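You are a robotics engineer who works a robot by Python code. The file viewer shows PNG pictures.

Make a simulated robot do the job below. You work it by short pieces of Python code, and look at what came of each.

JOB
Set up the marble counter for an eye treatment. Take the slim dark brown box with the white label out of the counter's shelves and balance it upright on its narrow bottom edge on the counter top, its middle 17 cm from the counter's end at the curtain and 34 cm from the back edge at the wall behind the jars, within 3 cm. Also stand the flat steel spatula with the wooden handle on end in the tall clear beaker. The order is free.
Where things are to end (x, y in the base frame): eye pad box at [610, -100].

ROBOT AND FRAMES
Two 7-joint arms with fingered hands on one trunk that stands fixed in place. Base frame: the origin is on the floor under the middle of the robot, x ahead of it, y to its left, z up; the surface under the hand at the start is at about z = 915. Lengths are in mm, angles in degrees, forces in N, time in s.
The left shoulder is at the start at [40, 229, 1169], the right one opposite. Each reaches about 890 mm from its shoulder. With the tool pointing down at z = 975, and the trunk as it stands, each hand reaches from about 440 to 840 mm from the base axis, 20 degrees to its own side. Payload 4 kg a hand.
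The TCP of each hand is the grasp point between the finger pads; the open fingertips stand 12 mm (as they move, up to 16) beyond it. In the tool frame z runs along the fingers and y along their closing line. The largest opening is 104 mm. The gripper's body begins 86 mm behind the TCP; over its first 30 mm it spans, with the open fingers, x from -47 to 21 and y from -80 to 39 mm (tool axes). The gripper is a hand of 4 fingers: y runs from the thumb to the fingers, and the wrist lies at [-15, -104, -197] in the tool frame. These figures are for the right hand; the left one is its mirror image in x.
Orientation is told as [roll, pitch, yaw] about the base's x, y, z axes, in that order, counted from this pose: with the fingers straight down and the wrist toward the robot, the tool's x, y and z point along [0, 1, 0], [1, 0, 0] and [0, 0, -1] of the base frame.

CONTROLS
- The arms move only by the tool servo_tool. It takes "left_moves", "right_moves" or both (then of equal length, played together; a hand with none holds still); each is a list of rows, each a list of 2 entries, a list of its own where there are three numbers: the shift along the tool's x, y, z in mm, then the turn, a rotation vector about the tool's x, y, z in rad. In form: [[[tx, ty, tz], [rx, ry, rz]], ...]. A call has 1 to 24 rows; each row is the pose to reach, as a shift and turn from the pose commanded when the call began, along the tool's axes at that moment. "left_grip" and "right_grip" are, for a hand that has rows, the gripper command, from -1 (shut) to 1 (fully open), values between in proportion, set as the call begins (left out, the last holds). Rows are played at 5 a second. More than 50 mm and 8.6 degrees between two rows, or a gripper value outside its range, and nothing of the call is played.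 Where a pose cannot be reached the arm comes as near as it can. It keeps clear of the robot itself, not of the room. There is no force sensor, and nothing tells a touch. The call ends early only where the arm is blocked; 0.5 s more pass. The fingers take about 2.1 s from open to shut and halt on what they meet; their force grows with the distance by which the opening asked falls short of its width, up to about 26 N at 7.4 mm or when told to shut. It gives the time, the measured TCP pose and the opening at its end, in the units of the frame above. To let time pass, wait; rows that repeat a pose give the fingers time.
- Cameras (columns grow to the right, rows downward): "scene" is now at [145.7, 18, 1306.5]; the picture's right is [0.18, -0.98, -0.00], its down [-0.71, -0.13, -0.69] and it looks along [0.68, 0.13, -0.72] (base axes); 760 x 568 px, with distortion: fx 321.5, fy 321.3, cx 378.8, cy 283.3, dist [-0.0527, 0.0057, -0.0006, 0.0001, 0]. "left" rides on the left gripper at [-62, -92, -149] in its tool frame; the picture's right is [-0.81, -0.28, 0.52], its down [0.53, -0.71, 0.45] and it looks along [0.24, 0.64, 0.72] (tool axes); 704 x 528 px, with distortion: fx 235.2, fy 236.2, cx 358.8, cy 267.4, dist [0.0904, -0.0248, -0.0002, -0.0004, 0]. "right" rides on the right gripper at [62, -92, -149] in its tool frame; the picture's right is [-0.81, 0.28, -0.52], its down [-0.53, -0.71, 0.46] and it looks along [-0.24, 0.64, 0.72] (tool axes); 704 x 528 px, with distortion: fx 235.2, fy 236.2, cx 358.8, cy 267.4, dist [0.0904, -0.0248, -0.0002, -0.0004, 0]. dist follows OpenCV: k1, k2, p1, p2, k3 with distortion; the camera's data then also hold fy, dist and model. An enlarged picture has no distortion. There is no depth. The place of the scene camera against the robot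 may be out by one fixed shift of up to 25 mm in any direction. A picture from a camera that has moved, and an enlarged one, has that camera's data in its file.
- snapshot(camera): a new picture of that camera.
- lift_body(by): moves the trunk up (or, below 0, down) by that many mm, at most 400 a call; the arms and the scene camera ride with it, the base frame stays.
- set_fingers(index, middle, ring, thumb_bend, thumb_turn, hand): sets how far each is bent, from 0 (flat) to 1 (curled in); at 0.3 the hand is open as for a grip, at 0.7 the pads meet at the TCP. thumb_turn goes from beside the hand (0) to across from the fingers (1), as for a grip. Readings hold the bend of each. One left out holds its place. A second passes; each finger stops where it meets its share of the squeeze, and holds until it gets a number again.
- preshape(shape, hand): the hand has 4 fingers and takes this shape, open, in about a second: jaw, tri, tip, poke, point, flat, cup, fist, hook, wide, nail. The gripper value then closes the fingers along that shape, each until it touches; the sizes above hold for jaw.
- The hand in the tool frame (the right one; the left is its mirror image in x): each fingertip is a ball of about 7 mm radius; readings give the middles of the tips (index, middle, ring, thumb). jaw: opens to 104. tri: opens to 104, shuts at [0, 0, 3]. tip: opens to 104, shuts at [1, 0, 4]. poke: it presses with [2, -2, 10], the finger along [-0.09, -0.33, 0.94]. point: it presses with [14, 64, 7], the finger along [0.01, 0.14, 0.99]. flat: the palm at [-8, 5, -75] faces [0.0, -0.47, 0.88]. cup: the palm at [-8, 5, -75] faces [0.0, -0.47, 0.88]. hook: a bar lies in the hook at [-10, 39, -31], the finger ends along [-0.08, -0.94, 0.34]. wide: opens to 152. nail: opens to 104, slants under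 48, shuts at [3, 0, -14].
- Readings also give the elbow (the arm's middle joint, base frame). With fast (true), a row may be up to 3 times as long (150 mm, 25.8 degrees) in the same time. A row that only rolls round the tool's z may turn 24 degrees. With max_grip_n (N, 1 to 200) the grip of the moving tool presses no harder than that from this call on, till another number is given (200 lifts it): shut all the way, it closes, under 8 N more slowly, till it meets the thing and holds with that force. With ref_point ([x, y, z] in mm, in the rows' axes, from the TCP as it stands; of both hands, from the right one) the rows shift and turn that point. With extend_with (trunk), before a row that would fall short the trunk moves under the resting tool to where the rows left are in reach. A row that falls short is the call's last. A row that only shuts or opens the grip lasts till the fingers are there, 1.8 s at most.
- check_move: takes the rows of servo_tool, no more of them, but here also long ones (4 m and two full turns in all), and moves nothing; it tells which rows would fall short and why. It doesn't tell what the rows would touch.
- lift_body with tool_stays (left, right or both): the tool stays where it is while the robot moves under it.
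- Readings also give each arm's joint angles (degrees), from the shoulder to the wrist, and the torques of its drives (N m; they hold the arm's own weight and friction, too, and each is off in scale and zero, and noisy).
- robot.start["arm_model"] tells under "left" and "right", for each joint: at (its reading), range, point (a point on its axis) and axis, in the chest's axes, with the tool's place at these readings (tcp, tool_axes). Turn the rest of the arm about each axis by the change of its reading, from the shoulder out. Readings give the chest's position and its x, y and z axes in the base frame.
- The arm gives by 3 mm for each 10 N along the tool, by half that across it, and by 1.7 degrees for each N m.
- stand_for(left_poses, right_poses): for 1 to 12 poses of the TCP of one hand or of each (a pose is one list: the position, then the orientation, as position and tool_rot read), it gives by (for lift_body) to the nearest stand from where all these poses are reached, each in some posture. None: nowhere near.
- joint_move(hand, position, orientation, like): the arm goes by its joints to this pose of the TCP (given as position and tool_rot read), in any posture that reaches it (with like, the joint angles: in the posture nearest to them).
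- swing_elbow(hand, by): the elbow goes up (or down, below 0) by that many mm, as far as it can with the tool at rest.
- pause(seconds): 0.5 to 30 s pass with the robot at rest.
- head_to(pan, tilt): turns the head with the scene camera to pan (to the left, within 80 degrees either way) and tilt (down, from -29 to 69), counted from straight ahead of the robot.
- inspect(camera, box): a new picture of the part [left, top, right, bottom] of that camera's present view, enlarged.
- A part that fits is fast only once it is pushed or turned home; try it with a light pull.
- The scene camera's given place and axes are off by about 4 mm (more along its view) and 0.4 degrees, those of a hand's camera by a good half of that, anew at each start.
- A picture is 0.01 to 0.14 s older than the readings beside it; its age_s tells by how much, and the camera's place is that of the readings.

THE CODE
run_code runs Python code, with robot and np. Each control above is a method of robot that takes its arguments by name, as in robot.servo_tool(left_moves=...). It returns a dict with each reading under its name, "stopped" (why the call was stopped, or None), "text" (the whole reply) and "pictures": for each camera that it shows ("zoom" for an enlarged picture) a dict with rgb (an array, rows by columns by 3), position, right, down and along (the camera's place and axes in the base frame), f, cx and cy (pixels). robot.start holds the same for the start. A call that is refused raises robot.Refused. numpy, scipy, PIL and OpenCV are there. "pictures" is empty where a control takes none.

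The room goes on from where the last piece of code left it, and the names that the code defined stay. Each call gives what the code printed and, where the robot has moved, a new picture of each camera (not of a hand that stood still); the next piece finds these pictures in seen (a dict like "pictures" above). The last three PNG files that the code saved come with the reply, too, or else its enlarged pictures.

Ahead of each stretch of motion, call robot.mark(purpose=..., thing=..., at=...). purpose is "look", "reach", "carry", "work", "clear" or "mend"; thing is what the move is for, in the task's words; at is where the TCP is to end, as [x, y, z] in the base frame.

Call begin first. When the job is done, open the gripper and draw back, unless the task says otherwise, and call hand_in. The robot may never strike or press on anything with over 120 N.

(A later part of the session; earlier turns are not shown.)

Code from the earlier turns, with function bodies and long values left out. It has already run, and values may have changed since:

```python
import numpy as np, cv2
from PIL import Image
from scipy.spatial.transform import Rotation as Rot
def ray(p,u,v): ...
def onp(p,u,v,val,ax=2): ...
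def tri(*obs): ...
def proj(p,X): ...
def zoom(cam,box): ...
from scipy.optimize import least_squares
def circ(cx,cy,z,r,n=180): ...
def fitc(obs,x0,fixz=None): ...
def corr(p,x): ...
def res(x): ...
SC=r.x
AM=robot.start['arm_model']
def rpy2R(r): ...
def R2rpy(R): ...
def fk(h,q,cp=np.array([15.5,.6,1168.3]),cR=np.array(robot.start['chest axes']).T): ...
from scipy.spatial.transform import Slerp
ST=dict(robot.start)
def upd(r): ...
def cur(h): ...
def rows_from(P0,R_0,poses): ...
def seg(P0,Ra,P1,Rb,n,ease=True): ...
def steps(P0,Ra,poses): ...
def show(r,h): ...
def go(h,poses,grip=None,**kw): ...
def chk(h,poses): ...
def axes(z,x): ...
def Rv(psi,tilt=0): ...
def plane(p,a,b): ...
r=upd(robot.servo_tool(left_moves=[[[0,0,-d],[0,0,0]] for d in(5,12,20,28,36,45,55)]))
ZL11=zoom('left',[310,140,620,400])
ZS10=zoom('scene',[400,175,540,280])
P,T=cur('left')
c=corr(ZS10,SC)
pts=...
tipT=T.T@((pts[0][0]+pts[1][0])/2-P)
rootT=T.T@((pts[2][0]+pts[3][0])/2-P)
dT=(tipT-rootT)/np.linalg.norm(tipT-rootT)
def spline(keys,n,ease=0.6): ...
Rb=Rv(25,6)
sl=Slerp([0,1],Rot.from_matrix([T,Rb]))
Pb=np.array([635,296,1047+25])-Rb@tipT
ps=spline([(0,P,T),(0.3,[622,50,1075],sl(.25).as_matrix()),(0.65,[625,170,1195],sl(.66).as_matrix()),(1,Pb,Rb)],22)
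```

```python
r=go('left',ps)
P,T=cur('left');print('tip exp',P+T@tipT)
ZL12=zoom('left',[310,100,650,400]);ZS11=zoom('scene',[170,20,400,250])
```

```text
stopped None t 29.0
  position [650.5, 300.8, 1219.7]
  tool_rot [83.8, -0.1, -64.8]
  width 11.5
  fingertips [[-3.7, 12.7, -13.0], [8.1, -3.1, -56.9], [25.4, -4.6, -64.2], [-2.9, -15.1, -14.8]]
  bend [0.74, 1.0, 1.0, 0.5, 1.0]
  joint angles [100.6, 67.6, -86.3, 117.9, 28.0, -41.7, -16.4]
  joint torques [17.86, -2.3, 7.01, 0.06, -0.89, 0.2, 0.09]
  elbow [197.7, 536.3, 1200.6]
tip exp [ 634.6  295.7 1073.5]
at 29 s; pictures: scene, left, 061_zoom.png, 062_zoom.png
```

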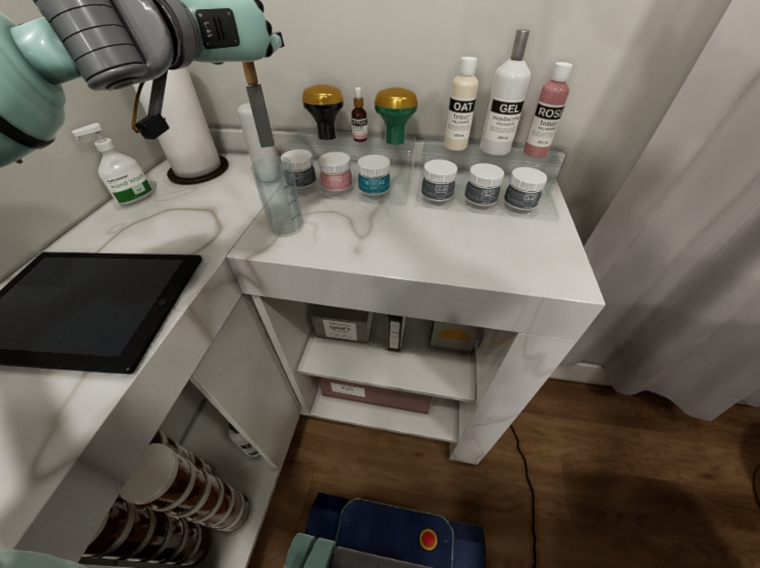

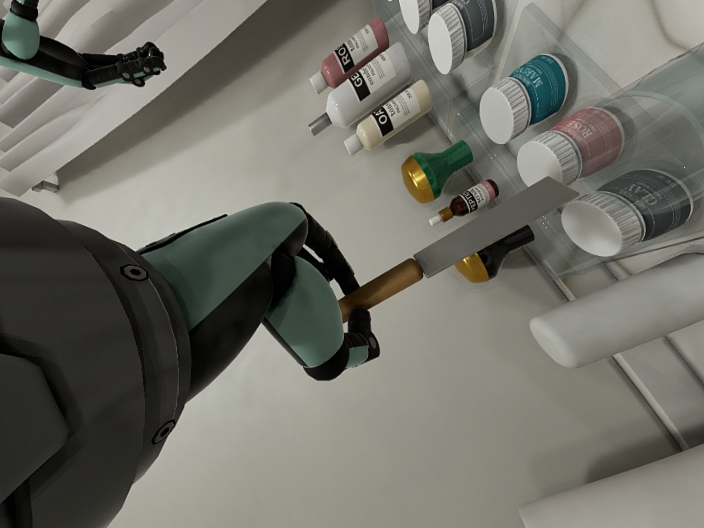

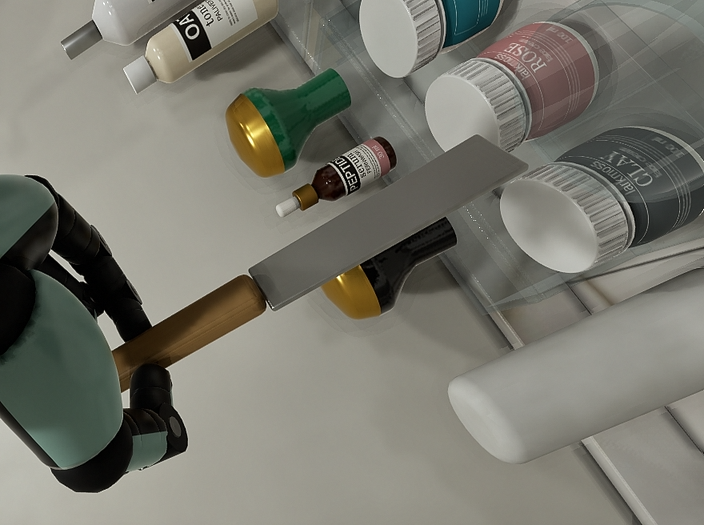

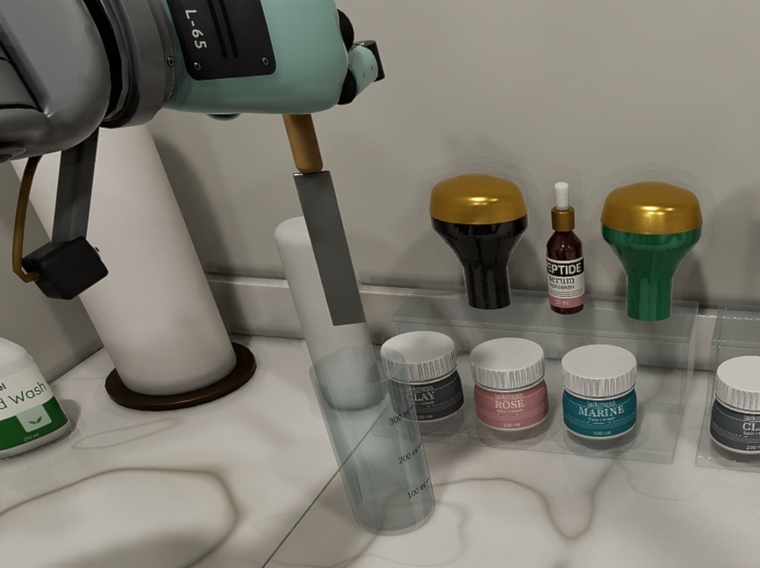

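```python
c=corr(ZS11,SC)
pts=[tri((c,333,325),(ZL12,528,167)),tri((c,365,322),(ZL12,477,134)),tri((c,293,174),(ZL12,273,310)),tri((c,330,171),(ZL12,249,269))]
for X,e in pts: print(X,e,T.T@(X-P))
ZL13=zoom('left',[500,20,704,290])
def overlay(p,curves,name):
    im=np.ascontiguousarray(p['rgb'].copy())
    for cv_ in curves:
        for u,v in proj(p,cv_):
            if abs(u)<3000 and abs(v)<3000: cv2.circle(im,(int(round(u)),int(round(v))),1,(255,0,0),-1)
    Image.fromarray(im).save(name)
cc=[circ(634,296,1046,33.5,50),circ(636,296.5,915,33.5,50)]
overlay(ZL13,cc,'a.png');overlay(c,cc,'b.png')
```

```text
[ 620.5  299.3 1079.5] [1.1 1.1] [-142.3  -11.6  -12.5]
[ 630.3  280.5 1078.6] [1.3 1.3] [-143.2    9.5  -11.5]
[ 628.5  302.  1166. ] [2. 2.] [-55.4 -10.5 -13.5]
[ 638.6  282.9 1165.7] [2.2 2.2] [-55.7  11.  -12.5]
at 29 s; pictures: a.png, b.png
```

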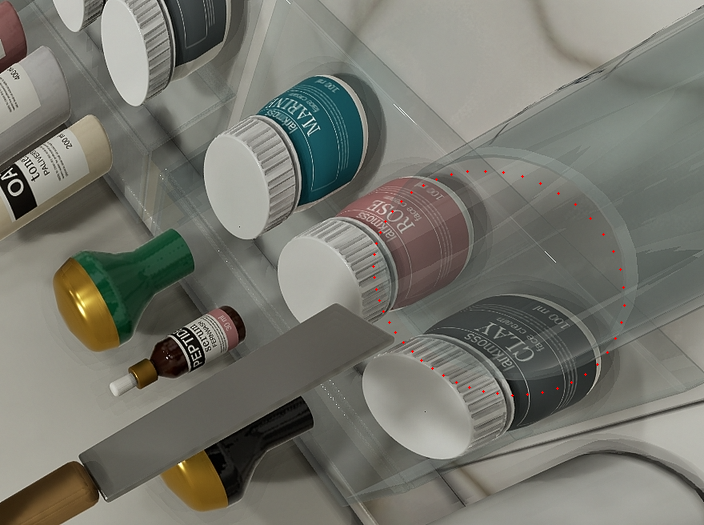

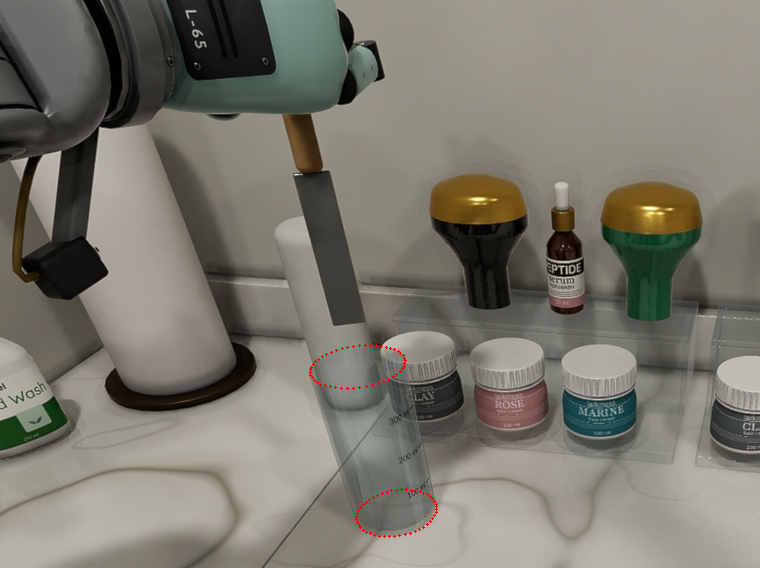

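```python
P0,Ra=cur('left')
P1=P0+[4,1,-154]
zs=[12,32,56,80,102,120,134,144,150,154]
ps=[(P0+np.array([4*min(1,d/32),1*min(1,d/32),-d]),Ra) for d in zs]
r=go('left',ps)
ZL14=zoom('left',[310,100,650,400]);ZS12=zoom('scene',[200,110,370,250])
```

```text
stopped None t 31.2
  position [654.8, 301.7, 1063.7]
  tool_rot [83.8, -0.1, -64.8]
  width 11.5
  fingertips [[-3.7, 12.7, -13.0], [8.1, -3.1, -56.9], [25.4, -4.6, -64.2], [-2.9, -15.1, -14.8]]
  bend [0.74, 1.0, 1.0, 0.5, 1.0]
  joint angles [76.0, 67.6, -84.9, 117.9, -7.2, -38.3, 5.6]
  joint torques [17.54, 1.64, 7.24, 2.38, -1.02, -0.12, 0.05]
  elbow [195.8, 536.9, 1136.5]
at 31 s; pictures: scene, left, 066_zoom.png, 067_zoom.png
```

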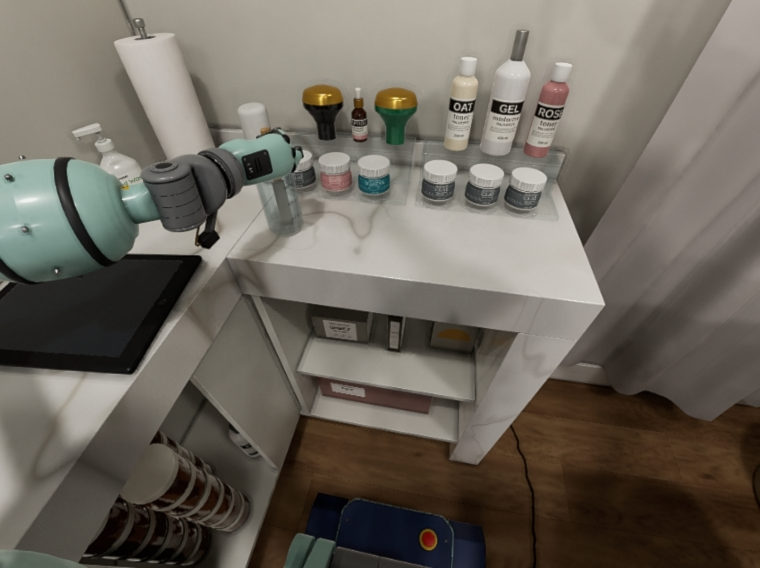

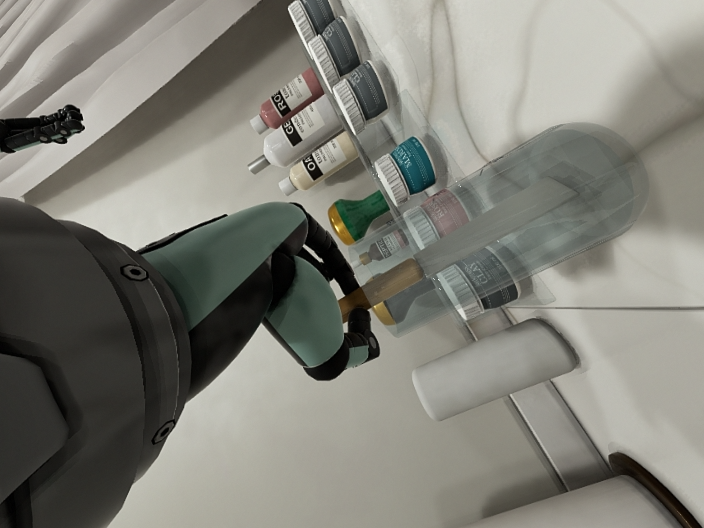

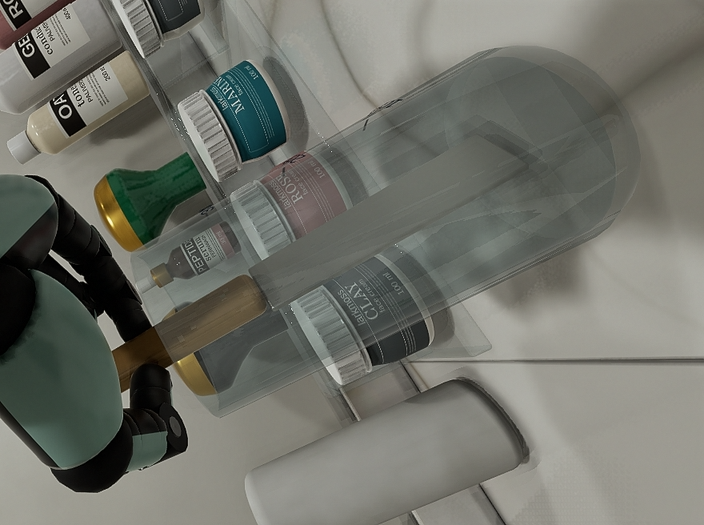

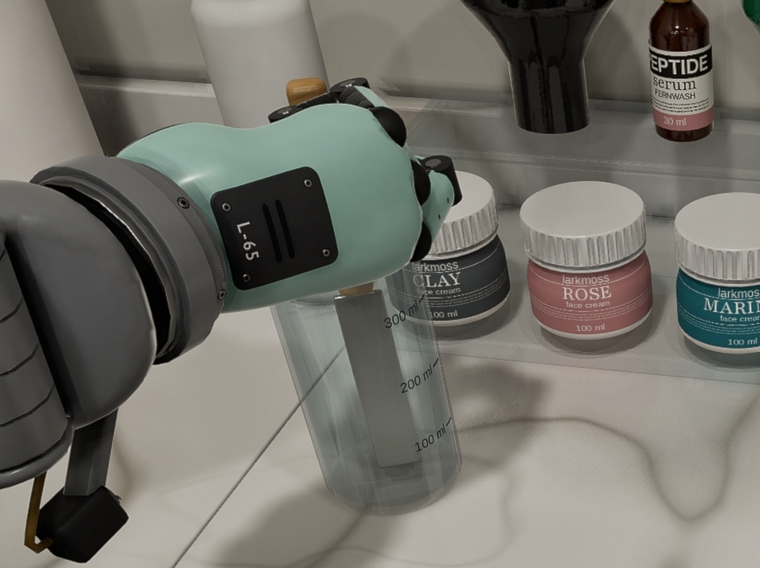

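```python
robot.mark(purpose='clear',thing='flat steel spatula with the wooden handle',at=[560,200,1400])
r=upd(robot.servo_tool(left_moves=[[[0,0,0],[0,0,0]]],left_grip=-0.12));show(r,'left')
ZL15=zoom('left',[310,100,650,400])
P0,Ra=cur('left')
Rp=Rv(25,45);sl=Slerp([0,1],Rot.from_matrix([Ra,Rp]))
ps=spline([(0,P0,Ra),(0.18,P0+[-40,-18,26],Ra),(0.42,[575,255,1175],sl(.25).as_matrix()),(1,[560,200,1400],Rp)],14)
print(steps(P0,Ra,ps),[p for p,_ in ps]);chk('left',ps)
```

```text
stopped None t 32.8
  position [654.8, 301.7, 1063.8]
  tool_rot [83.7, -0.1, -64.8]
  width 44.5
  fingertips [[-0.3, 30.5, -13.9], [9.2, -4.1, -47.9], [24.6, -7.0, -56.9], [-0.8, -30.0, -14.7]]
  bend [0.61, 0.93, 0.95, 0.4, 1.0]
  joint angles [76.1, 67.6, -84.9, 117.9, -7.1, -38.3, 5.5]
  joint torques [17.19, 1.99, 6.92, 2.36, -0.88, -0.18, 0.04]
  elbow [193.7, 537.8, 1132.5]
(np.float64(39.970629565962184), np.float64(4.78142521601793)) [array([ 646.2,  298.2, 1067.5]), array([ 634.2,  293. , 1073.7]), array([ 619.7,  286.2, 1084.7]), array([ 604.2,  277.6, 1104.4]), array([ 589.3,  267.4, 1134. ]), array([ 576.5,  256.5, 1169.9]), array([ 567.1,  246. , 1207.3]), array([ 561.1,  236.3, 1244. ]), array([ 558.1,  227.6, 1279. ]), array([ 557.1,  219.9, 1311.5]), array([ 557.4,  213.2, 1340.7]), array([ 558.3,  207.6, 1365.8]), array([ 559.3,  203.1, 1385.9]), array([ 560.,  200., 1400.])]
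every row is in reach
left fingertips at the last pose, as now bent (base frame): [[562.0, 167.0, 1410.0], [533.0, 191.0, 1441.0], [537.0, 196.0, 1458.0], [537.0, 221.0, 1411.0]]
at 33 s; pictures: scene, left, 070_zoom.png
```

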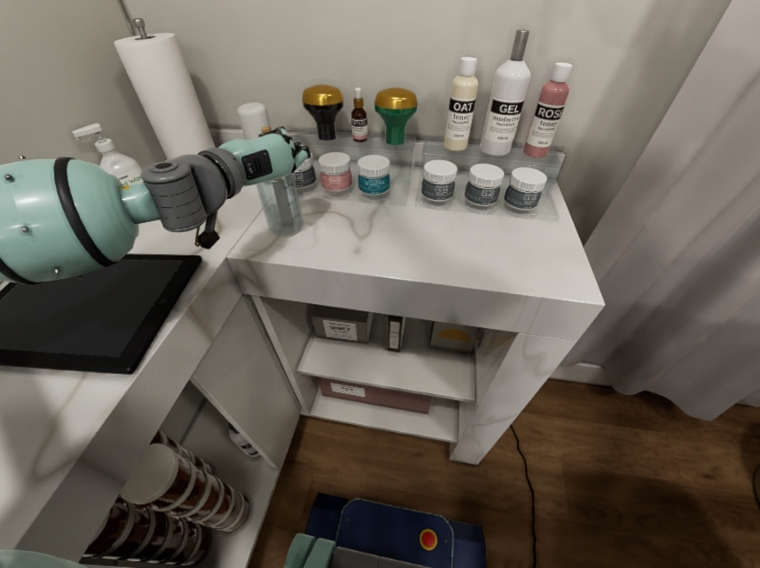

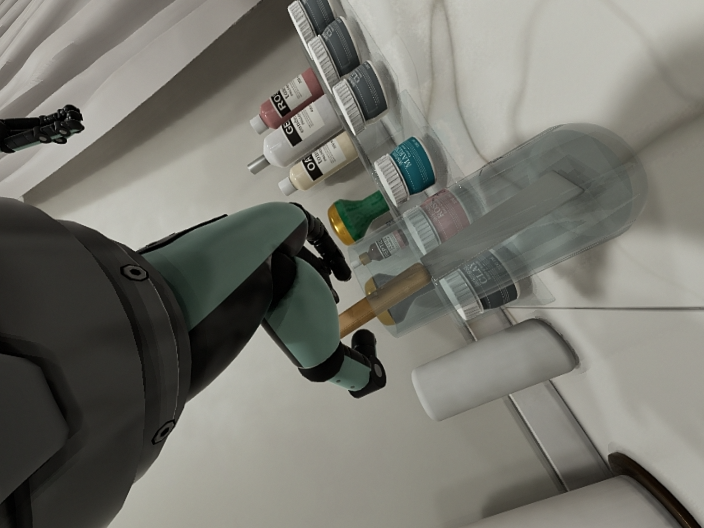

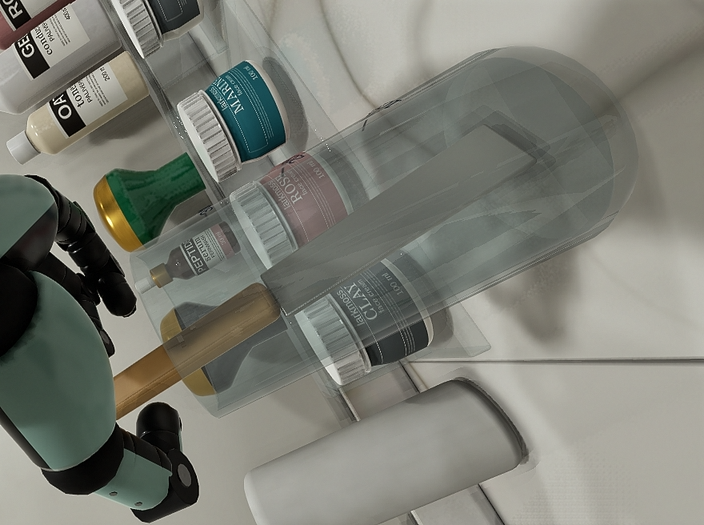

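```python
r=go('left',ps)
ZS13=zoom('scene',[210,100,380,250])
def Rbx(pitch,yaw=0):
    c,s=np.cos(np.radians(pitch)),np.sin(np.radians(pitch));R=axes([c,0,-s],[-s,0,-c])
    return Rot.from_euler('z',yaw,degrees=True).as_matrix()@R
print(Rbx(25),R2rpy(Rbx(25)))
for pitch in(15,25,35):
    e=list(map(float,R2rpy(Rbx(pitch))))
    print(pitch,robot.stand_for(right_poses=[[725,75,565]+e,[450,60,580]+e])['text'])
```

```text
stopped None t 36.0
  position [559.4, 198.9, 1401.6]
  tool_rot [45.2, 0.2, -65.3]
  width 46.1
  fingertips [[-0.3, 30.5, -13.9], [8.4, -4.3, -47.3], [24.9, -6.7, -55.2], [-0.7, -31.5, -13.9]]
  bend [0.61, 0.93, 0.95, 0.39, 1.0]
  joint angles [125.8, 41.8, -70.4, 89.1, 88.9, -84.0, -27.8]
  joint torques [18.72, -2.84, 4.95, -1.41, -0.74, 0.85, 0.13]
  elbow [259.2, 435.5, 1341.1]
[[-0.4  0.   0.9]
 [ 0.   1.   0. ]
 [-0.9  0.  -0.4]] [-65.   0.  90.]
15 by: None
25 by: -300.0
35 by: -300.0
at 36 s; pictures: scene, left, 074_zoom.png
```

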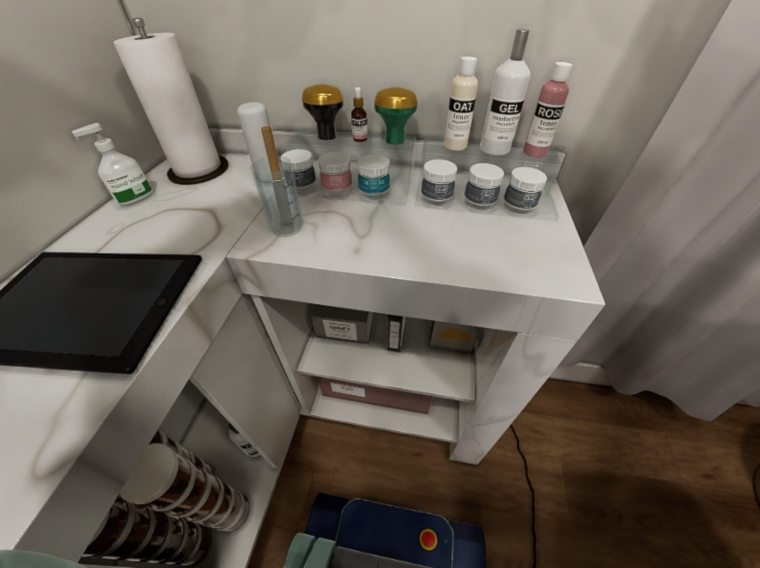

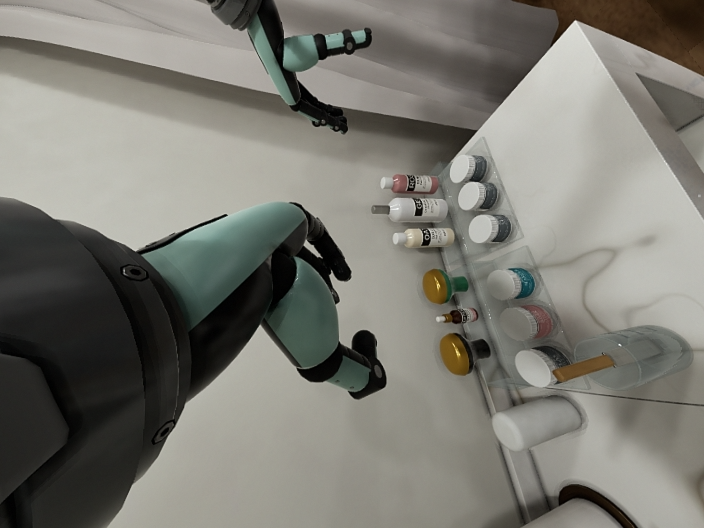

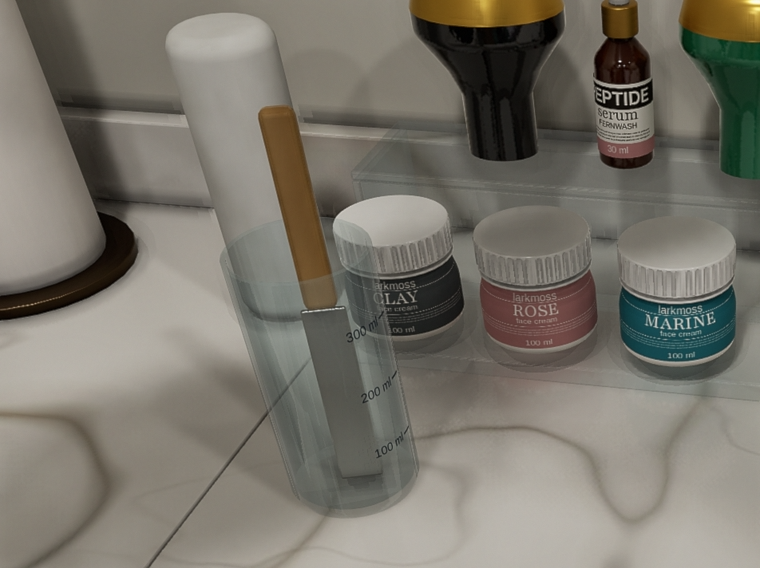

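```python
def sf(poses,h='right'):
    r=robot.stand_for(**{h+'_poses':[list(map(float,p))+list(map(float,R2rpy(R))) for p,R in poses]});return r['by']
for pitch in(15,25,35,45):
    print('pitch',pitch,'grasp',sf([([725,75,570],Rbx(pitch))]),
      [(x,y,z,sf([([x,y,z],Rbx(pitch))]),sf([([725,75,570],Rbx(pitch)),([x,y,z],Rbx(pitch))])) for x,y,z in[(420,60,600),(420,0,680),(420,-100,680)]])
print(ST['chest position'],ST['trunk travel left (down, up)'])
```

```text
pitch 15 grasp -300.0 [(420, 60, 600, None, None), (420, 0, 680, None, None), (420, -100, 680, 0.0, None)]
pitch 25 grasp -300.0 [(420, 60, 600, -300.0, -300.0), (420, 0, 680, -100.0, -200.0), (420, -100, 680, 0.0, -200.0)]
pitch 35 grasp -300.0 [(420, 60, 600, -200.0, -300.0), (420, 0, 680, 0.0, -300.0), (420, -100, 680, 0.0, None)]
pitch 45 grasp -300.0 [(420, 60, 600, 0.0, -300.0), (420, 0, 680, 0.0, -300.0), (420, -100, 680, 0.0, None)]
[15.8, -1.1, 1169.9] [-375.0, 132.0]
at 36 s; pictures: scene
```

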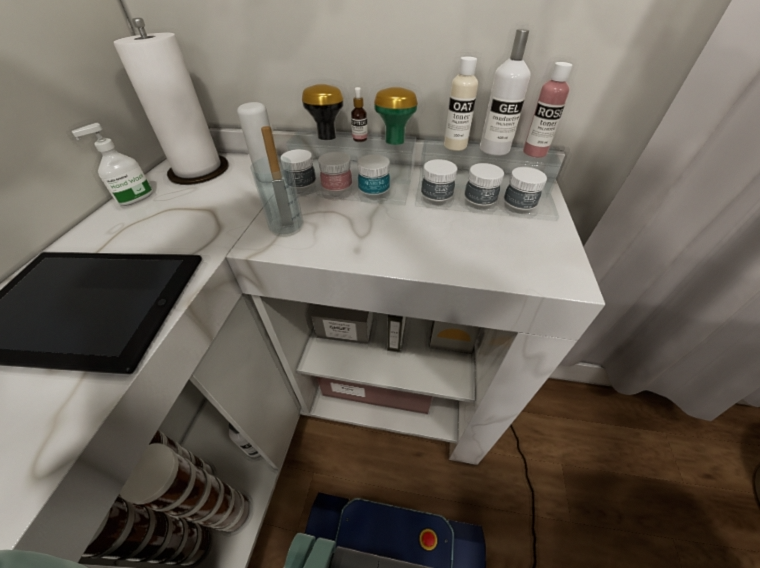

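```python
def chest(D):
    a=0.0272;cR=Rot.from_rotvec([0,a,0]).as_matrix()
    return np.array([31.5,0,1168.3-D]),cR
for h,s in(('left',robot.start),('right',robot.start),('left',ST)):
    P,T,pts=fk(h,s[h+'_joint angles'],*chest(0));print(P-s[h+'_position'],pts[3]-s[h+'_elbow'])
def swivel(pts):
    S,E,W=pts[1],pts[3],pts[5];u=(W-S)/np.linalg.norm(W-S);d=np.array([0,0,-1.]);d-=u*(d@u);d/=np.linalg.norm(d);o=np.cross(d,u)
    if o[1]>0:o=-o
    return np.degrees(np.arctan2((E-S)@o,(E-S)@d))
def ik(h,P,R,D,q0,sw=None,lim=True):
    rg=np.array(AM[h]['range'])
    def res(q):
        p,T,pts=fk(h,q,*chest(D));r=list(p-P)+list(200*Rot.from_matrix(T.T@R).as_rotvec())
        if sw is None: r+=list(0.01*(q-q0))
        else: r.append(swivel(pts)-sw)
        return r
    q0=np.array(q0,float)
    r=least_squares(res,np.clip(q0,rg[:,0]+1e-3,rg[:,1]-1e-3) if lim else q0,bounds=(rg[:,0],rg[:,1]) if lim else (-np.inf,np.inf))
    return r.x,np.linalg.norm(r.fun[:6]),fk(h,r.x,*chest(D))[2]
def boxd(p,lo,hi): return np.linalg.norm(np.maximum(0,np.maximum(np.array(lo)-p,p-np.array(hi))))
def clear(pts):
    E,W=pts[3],pts[5];u=(E-W)/np.linalg.norm(E-W)
    sp=[(W,48),(W+u*90,62),(W+u*120,66),(W+u*150,58),(E,60)]
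    return [round(min(boxd(c,lo,hi)-r for c,r in sp)) for lo,hi in[([531,-270,814],[950,700,915]),([531,-270,0],[950,-167,915]),([562,-167,430],[950,341,448])]]
for D in(220,260,300):
  for pitch in(20,30):
    for sw in(10,35,60,90):
        q,e,pts=ik('right',np.array([720,75,570]),Rbx(pitch),D,[40,20,-30,50,0,-30,20],sw)
        print(D,pitch,sw,q,round(e,1),pts[3],clear(pts))
```

```text
[-0.7 -0.5  0.6] [13.5 -1.9 -3.1]
[-0.3 -0.5 -0.1] [18.6  0.  -4.2]
[ 0.2  0.2 -1.3] [16.4  1.7 -6. ]
220 20 10 [  32.5   -7.2  -27.8   60.1   40.6  -20.5 -111. ] 0.0 [ 257.3 -171.8  673.3] [110, 59, 157]
220 20 35 [ 40.    2.1 -49.4  60.1  25.3 -13.1 -72.8] 0.0 [ 288.9 -218.8  693.3] [101, 42, 157]
220 20 60 [ 50.4   8.  -72.4  60.1 -15.1 -11.7  -9.7] 0.0 [ 324.6 -247.9  731.8] [85, 25, 157]
220 20 90 [  64.8    8.8 -101.    60.1  -40.1  -19.7   42.6] 0.0 [ 363.2 -252.1  792.1] [58, 13, 157]
220 30 10 [ 35.6  -7.8 -26.5  60.2  34.3 -31.5 -98.5] 0.0 [ 271.9 -168.7  685.3] [80, 50, 186]
220 30 35 [ 42.9   1.7 -48.1  60.2  35.2 -23.9 -75.5] 0.0 [ 301.9 -216.6  705.9] [72, 31, 186]
220 30 60 [ 53.2   7.8 -71.   60.2  26.2 -17.  -43.2] 0.0 [ 335.2 -247.   745.7] [57, 14, 186]
220 30 90 [ 67.6   9.  -99.6  60.2  -6.1 -13.9  16.7] 0.0 [ 370.7 -252.9  808. ] [30, 3, 186]
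260 20 10 [  32.7   -6.7  -27.4   67.3   32.1  -26.6 -101.4] 0.0 [ 258.6 -174.8  633.6] [114, 58, 157]
260 20 35 [ 40.8   3.7 -48.5  67.3  22.4 -19.8 -68.7] 0.0 [ 293.2 -228.6  657. ] [110, 39, 157]
260 20 60 [ 52.3  10.4 -71.2  67.3  -0.9 -16.9 -22.8] 0.0 [ 331.1 -262.7  702.1] [94, 20, 157]
260 20 90 [ 68.4  11.6 -99.9  67.4 -26.3 -21.4  29.8] 0.0 [ 371.2 -269.   772.8] [63, 6, 157]
260 30 10 [ 36.2  -7.5 -26.1  66.7  29.9 -37.6 -92.9] 0.0 [ 274.9 -170.7  647.4] [84, 50, 178]
260 30 35 [ 44.    3.  -47.2  66.7  32.2 -30.1 -70.9] 0.0 [ 307.2 -224.8  671.1] [81, 28, 181]
260 30 60 [ 55.3   9.9 -69.8  66.7  27.7 -22.8 -43. ] 0.0 [ 341.9 -259.9  716.9] [65, 9, 186]
260 30 90 [ 71.1  11.5 -98.4  66.7   6.3 -17.3   5.8] 0.0 [ 377.7 -268.2  788.7] [35, -3, 186]
300 20 10 [ 33.7  -6.6 -27.   73.1  27.5 -32.6 -95.6] 0.0 [ 263.6 -175.4  597.3] [114, 57, 151]
300 20 35 [ 42.3   4.7 -47.5  73.1  21.9 -26.  -66.8] 0.0 [ 299.8 -234.7  623.6] [114, 36, 153]
300 20 60 [ 54.6  12.1 -69.9  73.1   7.4 -21.9 -29.5] 0.0 [ 338.3 -273.2  674.2] [101, 15, 157]
300 20 90 [ 71.9  13.8 -98.6  73.1 -14.8 -23.2  19.8] 0.0 [ 377.4 -281.9  753.5] [69, 1, 157]
300 30 10 [ 37.6  -7.6 -25.6  71.7  27.3 -43.4 -88.9] 0.0 [ 281.2 -170.5  612.8] [84, 49, 168]
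300 30 35 [ 45.8   3.8 -46.1  71.7  31.1 -35.9 -68.1] 0.0 [ 314.6 -229.7  639.2] [84, 24, 172]
300 30 60 [ 57.6  11.3 -68.5  71.7  29.8 -28.  -43.2] 0.0 [ 349.1 -268.9  690. ] [72, 5, 183]
300 30 90 [ 74.6  13.4 -97.2  71.7  15.6 -20.5  -1.7] 0.0 [ 383.1 -279.7  769.5] [41, -7, 186]
at 36 s; pictures: none, as the robot has not moved
```

```python
q0=np.array(ST['right_joint angles']);P0,Ra=cur('right');print(q0,P0,swivel(fk('right',q0,*chest(0))[2]))
D=260
Rm=Rbx(25)
sl=Slerp([0,1],Rot.from_matrix([Ra,Rm]))
up=np.array([0,0,D])
ps=spline([(0,P0,Ra),(0.33,np.array([500,-90,1000])+up,sl(.25).as_matrix()),(0.66,np.array([450,-10,810])+up,sl(.6).as_matrix()),(1,np.array([520,60,610])+up,Rm)],22)
print(steps(P0,Ra,ps))
q=q0
for p,R in ps:
    q,e,pts=ik('right',p-up,R,D,q);print(p-up,q,round(e,1),round(swivel(pts)),pts[3],clear(pts))
r=robot.check_move(right_moves=rows_from(P0,Ra,ps));print({k:v for k,v in r.items() if k!='pictures'})
```

```text
[ 127.1   21.8  -86.3   63.   -92.3   92.9 -138.9] [ 622.  -130.6 1334.7] 92.91303285039795
(np.float64(40.40227728381737), np.float64(7.096249517628752))
[ 613.2 -128.7 1071.8] [ 127.3   23.6  -86.1   67.5  -92.4   92.6 -137.7] 0.0 93 [ 318.  -338.9 1104.9] [234, 234, 662]
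[ 601.7 -126.1 1067.8] [ 127.5   25.4  -85.9   72.5  -92.7   92.3 -136.5] 0.0 93 [ 314.2 -349.3 1103.8] [238, 238, 664]
[ 587.8 -122.9 1062.8] [ 127.7   27.4  -85.6   78.1  -93.1   91.9 -135.2] 0.0 94 [ 309.8 -360.3 1102.5] [240, 240, 668]
[ 572.1 -118.9 1056.3] [ 128.    29.3  -85.3   84.2  -93.5   91.5 -133.9] 0.0 95 [ 305.1 -371.3 1100.9] [241, 241, 671]
[ 554.9 -114.  1047.8] [ 128.2   31.2  -85.    90.5  -94.1   90.9 -132.5] 0.0 95 [ 300.4 -381.7 1098.9] [241, 241, 674]
[ 536.9 -107.9 1036.5] [ 128.3   33.   -84.7   97.2  -95.    90.1 -131. ] 0.0 97 [ 296.3 -391.  1096.5] [240, 240, 676]
[ 518.8 -100.3 1021.5] [ 128.1   34.4  -84.6  104.   -96.4   89.1 -129.4] 0.0 98 [ 293.3 -398.7 1093.4] [238, 238, 676]
[ 501.3  -90.8 1001.7] [ 127.6   35.4  -84.8  111.2  -98.6   87.9 -127.6] 0.0 100 [ 292.5 -404.  1089.5] [234, 234, 667]
[485.1 -79.1 976.2] [ 126.7   35.8  -85.5  118.4 -102.1   86.4 -125.5] 0.0 102 [ 294.9 -405.8 1084.5] [228, 228, 651]
[471.1 -65.6 945.5] [ 125.1   35.2  -87.   125.4 -107.2   84.9 -123.3] 0.0 104 [ 301.4 -403.  1078.2] [218, 218, 630]
[460.1 -50.8 911. ] [ 122.9   33.6  -89.5  131.6 -114.2   83.9 -121. ] 0.0 106 [ 312.5 -394.5 1070.1] [206, 206, 605]
[452.7 -35.6 874.3] [ 120.    31.1  -93.2  136.4 -123.1   83.6 -119.2] 0.0 108 [ 327.5 -380.7 1058.7] [192, 192, 576]
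[449.5 -20.6 837.1] [ 116.6   27.9  -98.1  139.4 -133.2   83.6 -118.5] 0.0 109 [ 344.2 -363.6 1043.2] [177, 177, 545]
[450.7  -6.6 801.1] [ 112.9   24.8 -103.9  140.4 -143.9   83.3 -119.2] 0.0 110 [ 359.4 -346.5 1024.3] [157, 157, 512]
[456.1   6.  767.3] [ 109.5   22.1 -109.8  139.6 -154.1   81.9 -120.9] 0.0 111 [ 371.4 -332.1 1004.4] [133, 133, 478]
[464.5  17.3 736. ] [ 106.4   19.9 -115.4  137.4 -163.2   79.6 -123. ] 0.0 112 [ 380.  -320.6  985.5] [114, 114, 443]
[474.6  27.3 707.3] [ 126.3   -1.  -136.7  133.3 -164.    70.8  -96. ] 10.8 145 [ 348.4 -201.9 1090.3] [151, 162, 416]
[485.4  36.2 681.4] [ 133.6  -21.4 -147.   128.9 -164.    68.8  -77.7] 22.1 168 [ 303.8  -87.7 1103.5] [166, 196, 388]
[496.   43.9 658.4] [ 127.7  -20.8 -147.   124.6 -164.    69.1  -86.1] 31.7 164 [ 323.5  -90.9 1078.1] [153, 188, 367]
[505.6  50.5 638.6] [ 123.2  -20.3 -147.   120.6 -164.    68.3  -93.3] 40.6 161 [ 337.1  -93.7 1057. ] [142, 182, 348]
[513.7  55.9 622.4] [ 119.7  -19.9 -147.   117.1 -164.    66.9  -99.1] 48.0 158 [ 346.5  -96.2 1040.1] [133, 174, 333]
[520.  60. 610.] [ 117.2  -19.5 -147.   114.3 -164.    65.4 -103.6] 53.6 156 [ 352.7  -98.2 1027.5] [127, 162, 321]
{'stopped': None, 'text': 'right hand would fall short: row 17, 18, 19, 20, 21, 22 (row 17: joint 5 at its end (1 is at the shoulder); short by 26.0 mm and 5.0 degrees; another posture of the arm reaches the last pose; with extend_with the robot looks for a place from which the rows are in reach)\nright fingertips at the last pose, as now bent (base frame): [[520.0, 118.0, 865.0], [528.0, 119.0, 880.0], [532.0, 119.0, 897.0], [522.0, 1.0, 871.0]]', 'right hand would fall short': 'row 17, 18, 19, 20, 21, 22 (row 17: joint 5 at its end (1 is at the shoulder); short by 26.0 mm and 5.0 degrees; another posture of the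 arm reaches the last pose; with extend_with the robot looks for a place from which the rows are in reach)', 'right fingertips at the last pose, as now bent (base frame)': [[520.0, 118.0, 865.0], [528.0, 119.0, 880.0], [532.0, 119.0, 897.0], [522.0, 1.0, 871.0]]}
at 36 s; pictures: scene
```

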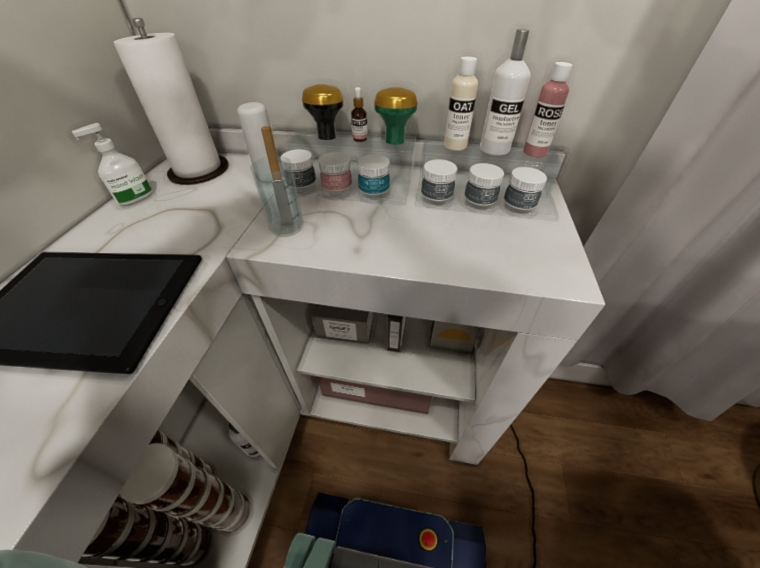

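```python
def sim(q,poses,D,verbose=True,every=1):
    out=[]
    for i,(p,R) in enumerate(poses):
        q,e,pts=ik('right',np.array(p,float),R,D,q);out.append(q)
        if verbose and (i%every==0 or i==len(poses)-1): print(np.array(p),q,round(e,1),'sw',round(swivel(pts)),'E',pts[3],'W',pts[5],clear(pts))
    return q
D=260;pt=22
qG,e,pts=ik('right',np.array([720,75,570]),Rbx(pt),D,[40,20,-30,50,0,-30,20],25);print(qG)
print('out');q=sim(qG,seg([720,75,585],Rbx(pt),[470,70,600],Rbx(pt),8,False),D);qA=q
print('joint path');
for s in np.linspace(0,1,11):
    qq=q0+(qA-q0)*s;P,T,pts=fk('right',qq,*chest(0));print(round(s,1),P,pts[3],pts[5],clear(pts))
q=sim(q,seg([470,70,600],Rbx(pt),[435,50,630],Rbx(pt,10),3,False),D)
print('up');q=sim(q,seg([435,50,890],Rbx(pt,10),[440,-20,1075],Rbx(pt,20),6,False),0)
print('over');q=sim(q,seg([440,-20,1075],Rbx(pt,20),[592,-100,1060],Rbx(pt),6,False),0)
```

```text
[ 37.7  -0.2 -39.7  67.4  28.6 -24.6 -82.5]
out
[688.8  74.4 586.9] [ 32.4   0.4 -37.2  78.6  22.3 -31.2 -79.4] 0.0 sw 21 E [ 256.7 -212.8  627.5] W [511.4 -30.1 674.6] [93, 63, 184]
[657.5  73.8 588.8] [ 27.3   0.8 -36.4  86.5  18.1 -34.7 -77.7] 0.0 sw 18 E [ 231.4 -215.8  610.8] W [480.2 -30.7 676.5] [99, 86, 195]
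[626.2  73.1 590.6] [ 22.5   1.2 -36.2  93.6  14.6 -37.6 -76.5] 0.0 sw 15 E [ 206.1 -218.1  597.1] W [449.  -31.3 678.4] [110, 110, 209]
[595.   72.5 592.5] [ 17.9   1.5 -36.4 100.1  11.4 -40.1 -75.6] 0.0 sw 13 E [ 180.5 -219.9  585.9] W [417.7 -32.  680.3] [127, 128, 225]
[563.8  71.9 594.4] [ 13.4   1.7 -36.9 106.    8.4 -42.2 -75. ] 0.0 sw 10 E [ 154.4 -221.2  577. ] W [386.5 -32.6 682.2] [148, 149, 245]
[532.5  71.2 596.2] [  8.8   2.  -37.7 111.5   5.3 -43.9 -74.5] 0.0 sw 8 E [ 127.8 -222.4  570.2] W [355.2 -33.2 684. ] [171, 173, 266]
[501.2  70.6 598.1] [  4.3   2.2 -38.8 116.6   2.2 -45.3 -74.3] 0.0 sw 5 E [ 100.3 -223.4  565.4] W [324.  -33.8 685.9] [195, 198, 289]
[470.  70. 600.] [ -0.4   2.5 -40.2 121.2  -1.  -46.1 -74.2] 0.0 sw 1 E [  71.9 -224.6  562.9] W [292.7 -34.5 687.8] [222, 225, 313]
joint path
0.0 [ 622.7 -130.1 1335.1] [ 321.2 -328.7 1366.1] [ 518.2 -144.3 1532.4] [441, 441, 903]
0.1 [ 619.5  -11.2 1241.9] [ 360.1 -317.8 1306.1] [ 553.7 -102.6 1435.3] [369, 369, 834]
0.2 [ 577.1   91.4 1182.8] [ 385.1 -306.9 1238.3] [ 565.5  -67.  1340.3] [297, 297, 762]
0.3 [ 524.5  164.4 1164.3] [ 394.8 -296.1 1166.2] [ 557.4  -38.3 1253.1] [227, 227, 689]
0.4 [ 488.9  202.3 1174.7] [ 388.3 -285.5 1093.1] [ 534.1  -16.8 1177. ] [169, 169, 619]
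0.5 [ 484.2  207.1 1189.1] [ 365.9 -275.  1022.8] [ 500.7   -2.8 1113.5] [117, 127, 557]
0.6 [ 506.5  187.4 1182. ] [ 328.4 -264.6  958.8] [ 461.4    3.8 1062.4] [96, 110, 510]
0.7 [ 536.8  154.7 1138. ] [ 277.6 -254.4  904.4] [ 419.6    3.3 1022.2] [107, 125, 485]
0.8 [ 551.3  119.8 1058.1] [ 215.8 -244.3  862.2] [377.3  -3.8 990.9] [123, 162, 485]
0.9 [531.2  90.5 957.7] [ 146.1 -234.4  834.6] [335.  -16.7 966.5] [155, 203, 490]
1.0 [470.  70. 860.] [  71.9 -224.6  822.9] [292.7 -34.5 947.8] [193, 227, 508]
[458.3  63.3 610. ] [  0.6   6.3 -40.7 124.9   3.9 -47.9 -75. ] 0.0 sw 6 E [  77.4 -247.1  563.6] W [287.4 -51.3 697.8] [222, 222, 323]
[446.7  56.7 620. ] [  1.6  10.  -40.9 128.4   8.8 -49.4 -75.7] 0.0 sw 10 E [  83.3 -269.2  565.9] W [282.7 -67.7 707.8] [222, 219, 333]
[435.  50. 630.] [  2.7  13.6 -40.9 131.6  13.8 -50.6 -76.3] 0.0 sw 14 E [  89.6 -290.7  569.7] W [278.5 -83.7 717.8] [222, 218, 343]
up
[435.8  38.3 920.8] [  6.2  15.3 -39.2 135.6  18.6 -55.9 -75.4] 0.0 sw 18 E [ 111.1 -301.3  834.7] W [ 283.3  -99.8 1008.6] [217, 225, 537]
[436.7  26.7 951.7] [ 10.3  16.7 -36.9 139.1  24.  -61.  -74.2] 0.0 sw 21 E [ 135.1 -310.8  841.8] W [ 288.2 -115.9 1039.4] [225, 230, 538]
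[437.5  15.  982.5] [ 14.9  18.  -34.1 141.8  29.9 -65.8 -72.6] 0.0 sw 24 E [ 161.  -319.3  851.6] W [ 293.3 -131.8 1070.3] [229, 229, 529]
[ 438.3    3.3 1013.3] [ 19.8  19.2 -30.8 143.7  36.5 -70.1 -70.8] 0.0 sw 27 E [ 188.1 -327.3  864.4] W [ 298.4 -147.6 1101.1] [225, 225, 522]
[ 439.2   -8.3 1044.2] [ 28.9  26.  -31.3 144.   44.4 -68.8 -64. ] 3.3 sw 36 E [ 227.9 -365.7  901.5] W [ 308.  -163.7 1132.2] [219, 219, 537]
[ 440.  -20. 1075.] [ 38.1  33.1 -32.5 144.   52.2 -65.7 -58.2] 3.7 sw 44 E [ 256.1 -403.7  947.3] W [ 314.1 -179.4 1163.7] [225, 225, 572]
over
[ 465.3  -33.3 1072.5] [ 37.4  33.7 -31.6 142.   49.7 -65.1 -58.1] 0.0 sw 44 E [ 252.6 -406.8  946.6] W [ 325.5 -184.3 1160.3] [219, 219, 574]
[ 490.7  -46.7 1070. ] [ 37.4  34.  -30.8 139.   48.4 -64.2 -58.6] 0.0 sw 44 E [ 252.  -408.6  947.6] W [ 342.2 -189.2 1157.8] [210, 210, 576]
[ 516.   -60.  1067.5] [ 37.6  34.  -30.2 135.7  46.9 -63.4 -59. ] 0.0 sw 44 E [ 252.8 -408.9  948.5] W [ 359.5 -193.7 1155.3] [201, 201, 576]
[ 541.3  -73.3 1065. ] [ 38.   33.7 -29.7 132.3  45.2 -62.6 -59.3] 0.0 sw 43 E [ 254.9 -407.7  949.4] W [ 377.4 -197.7 1152.8] [191, 191, 575]
[ 566.7  -86.7 1062.5] [ 38.6  33.2 -29.4 128.6  43.3 -61.8 -59.5] 0.0 sw 43 E [ 258.1 -405.2  950.4] W [ 395.8 -201.3 1150.3] [180, 180, 574]
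[ 592. -100. 1060.] [ 39.4  32.5 -29.2 124.8  41.3 -61.1 -59.6] 0.0 sw 42 E [ 262.5 -401.5  951.6] W [ 414.7 -204.5 1147.8] [169, 169, 571]
at 36 s; pictures: none, as the robot has not moved
```

```python
PA=np.array([462,30,1000.]);RA=Rbx(22)
qA,e,pts=ik('right',PA,RA,0,qA,35);print(qA,e,pts[3],pts[5])
for s in np.linspace(0,1,11):
    qq=q0+(qA-q0)*s;P,T,pts=fk('right',qq,*chest(0));print(round(s,1),P,pts[3],pts[5],P+T@[62,-92,-149],clear(pts))
sim(qA,spline([(0,PA-[0,0,260],RA),(0.45,[505,60,625],RA),(1,[630,75,590],RA)],8)+seg([630,75,590],RA,[720,75,570],RA,3),260)
print(sf([(PA,RA)]))
```

```text
[ 30.   18.1 -51.7 139.3   4.9 -73.3 -44.2] 1.2675903708824979e-11 [ 235.4 -313.2  885.2] [ 284.7  -74.5 1087.8]
0.0 [ 622.7 -130.1 1335.1] [ 321.2 -328.7 1366.1] [ 518.2 -144.3 1532.4] [ 530.8  -67.5 1483.8] [441, 441, 903]
0.1 [ 617.7  -12.2 1269.6] [ 350.4 -326.7 1320.3] [ 538.5 -109.8 1454.7] [ 533.8  -20.4 1435.1] [387, 387, 852]
0.2 [ 575.4   87.5 1236.9] [ 371.8 -324.8 1270.3] [ 541.8  -80.9 1380.3] [ 527.6    8.  1397.8] [333, 333, 799]
0.3 [ 523.6  153.4 1239.8] [ 384.7 -323.  1217.3] [ 530.6  -58.1 1312.4] [ 523.3   16.4 1365.3] [280, 280, 745]
0.4 [ 488.   180.6 1264.7] [ 388.8 -321.3 1162.8] [ 508.   -41.9 1253.2] [ 524.8    9.6 1327.2] [230, 230, 692]
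0.5 [ 481.7  174.9 1288. ] [ 383.8 -319.7 1108.3] [ 477.3  -32.3 1203.8] [ 527.3   -4.7 1275.5] [188, 188, 641]
0.6 [ 500.3  148.4 1286.8] [ 369.9 -318.2 1055.2] [ 441.3  -29.3 1164.3] [ 520.3  -19.5 1209.8] [159, 159, 595]
0.7 [ 526.2  114.1 1249.2] [ 347.4 -316.8 1005. ] [ 402.6  -32.6 1134. ] [ 494.2  -31.1 1137.8] [150, 150, 555]
0.8 [ 537.5   81.7 1178. ] [ 317.  -315.5  959.1] [ 362.9  -41.7 1112.1] [ 445.4  -39.8 1072. ] [163, 163, 526]
0.9 [ 517.8   54.5 1088.3] [ 279.3 -314.3  918.8] [ 323.4  -55.9 1097.1] [ 377.8  -48.9 1023.5] [186, 186, 509]
1.0 [ 462.   30. 1000.] [ 235.4 -313.2  885.2] [ 284.7  -74.5 1087.8] [300.6 -62.  998.3] [216, 216, 505]
[467.1  35.7 717.5] [ 27.7  18.7 -53.  136.6   2.5 -68.8 -44.1] 0.0 sw 35 E [ 223.2 -316.2  618.7] W [289.8 -68.8 805.3] [193, 200, 347]
[475.8  44.3 683.7] [ 24.9  19.1 -54.5 131.8  -0.8 -62.2 -43.7] 0.0 sw 34 E [ 208.  -318.   610.9] W [298.6 -60.1 771.5] [188, 198, 331]
[490.1  54.  646.8] [ 22.9  18.7 -55.5 125.3  -3.4 -54.9 -43.2] 0.0 sw 33 E [ 197.4 -315.8  605.1] W [312.9 -50.5 734.7] [184, 192, 311]
[513.2  62.3 617.2] [ 23.1  17.6 -55.7 117.9  -4.1 -48.4 -42.8] 0.0 sw 33 E [ 198.8 -309.5  604. ] W [335.9 -42.2 705.1] [175, 177, 288]
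[545.2  68.  600.5] [ 25.6  16.3 -55.5 110.3  -2.5 -43.3 -42.9] 0.0 sw 35 E [ 213.1 -301.5  609.1] W [367.9 -36.5 688.4] [158, 152, 261]
[579.8  71.6 593.4] [ 29.4  14.9 -55.4 103.1   0.3 -39.3 -43.4] 0.0 sw 37 E [ 233.3 -293.5  618.8] W [402.5 -32.9 681.2] [137, 124, 234]
[610.1  73.7 590.9] [ 33.1  13.8 -55.6  96.8   3.2 -36.  -44.1] 0.0 sw 39 E [ 252.1 -286.5  629.6] W [432.8 -30.7 678.7] [119, 101, 216]
[630.  75. 590.] [ 35.6  12.9 -55.9  92.5   5.2 -33.8 -44.6] 0.0 sw 40 E [ 264.5 -281.4  637.8] W [452.7 -29.5 677.8] [109, 85, 206]
[656.7  75.  584.1] [ 38.8  11.8 -56.7  86.    7.8 -29.9 -45.3] 0.0 sw 42 E [ 279.5 -274.4  648.8] W [479.4 -29.5 671.9] [103, 66, 191]
[693.3  75.  575.9] [ 43.6   9.8 -58.6  75.9  11.8 -24.  -46.5] 0.0 sw 46 E [ 300.9 -262.2  666.9] W [516.  -29.5 663.7] [103, 42, 173]
[720.  75. 570.] [ 47.6   8.  -61.   67.4  15.6 -19.1 -47.3] 0.0 sw 49 E [ 317.2 -250.7  683.2] W [542.7 -29.5 657.8] [96, 25, 163]
0.0
at 36 s; pictures: scene
```

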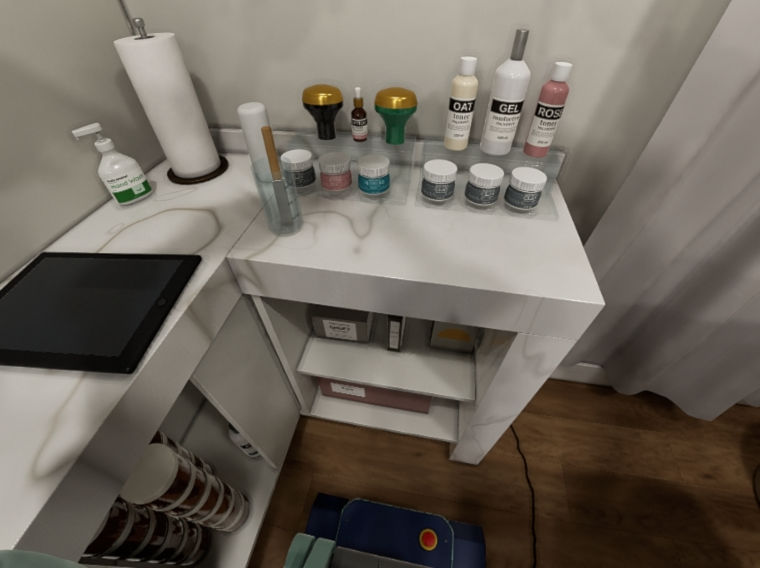

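```python
qA,e,pts=ik('right',PA,RA,0,qA,22);print(qA,pts[3])
robot.mark(purpose='reach',thing='slim dark brown box with the white label',at=[720,75,570])
try:
    r=upd(robot.joint_move(hand='right',position=list(map(float,PA)),orientation=list(map(float,R2rpy(RA))),like=list(map(float,qA))));show(r,'right')
    print(r['text'])
except robot.Refused as ex: print('refused',ex)
```

```text
[ 21.   10.2 -43.8 139.3   5.2 -74.4 -57.2] [ 194.9 -269.2  854.4]
stopped None t 40.9
  position [463.5, 30.1, 998.8]
  tool_rot [-68.0, 0.0, 89.9]
  width 103.8
  fingertips [[5.9, 57.6, 3.4], [-11.2, 59.0, 4.5], [-28.2, 59.2, 0.4], [0.0, -59.1, 1.4]]
  bend [0.3, 0.3, 0.3, 0.3, 0.97]
  joint angles [60.8, 31.2, -80.1, 139.1, 3.1, -70.5, -9.4]
  joint torques [13.19, 0.62, 2.97, 2.08, -1.03, 0.4, 0.2]
  elbow [311.3, -379.5, 1024.5]
t: 40.9
left_position: [559.5, 199.3, 1401.5]
left_tool_rot: [45.4, 0.0, -65.2]
left_width: 46.1
left_shape: nail
left_bend: [0.61, 0.93, 0.95, 0.39, 1.0]
left_fingertips: [[-0.3, 30.5, -13.9], [8.4, -4.3, -47.3], [24.9, -6.7, -55.2], [-0.7, -31.5, -13.9]]
left_joint angles: [126.9, 42.2, -72.0, 89.2, 89.7, -83.1, -27.9]
left_joint torques: [18.31, -3.62, 5.32, -1.79, -0.58, 0.78, 0.09]
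left_elbow: [254.3, 437.3, 1342.1]
right_position: [463.5, 30.1, 998.8]
right_tool_rot: [-68.0, 0.0, 89.9]
right_width: 103.8
right_shape: jaw
right_bend: [0.3, 0.3, 0.3, 0.3, 0.97]
right_fingertips: [[5.9, 57.6, 3.4], [-11.2, 59.0, 4.5], [-28.2, 59.2, 0.4], [0.0, -59.1, 1.4]]
right_joint angles: [60.8, 31.2, -80.1, 139.1, 3.1, -70.5, -9.4]
right_joint torques: [13.19, 0.62, 2.97, 2.08, -1.03, 0.4, 0.2]
right_elbow: [311.3, -379.5, 1024.5]
trunk travel left (down, up): [-375.0, 132.0]
chest position: [16.4, -1.1, 1169.5]
chest axes: [[0.9999, 0.0, -0.0135], [0.0, 1.0, 0.0], [0.0135, 0.0, 0.9999]]
head pan, tilt: [10.5, 45.4]
at 41 s; pictures: scene, right
```

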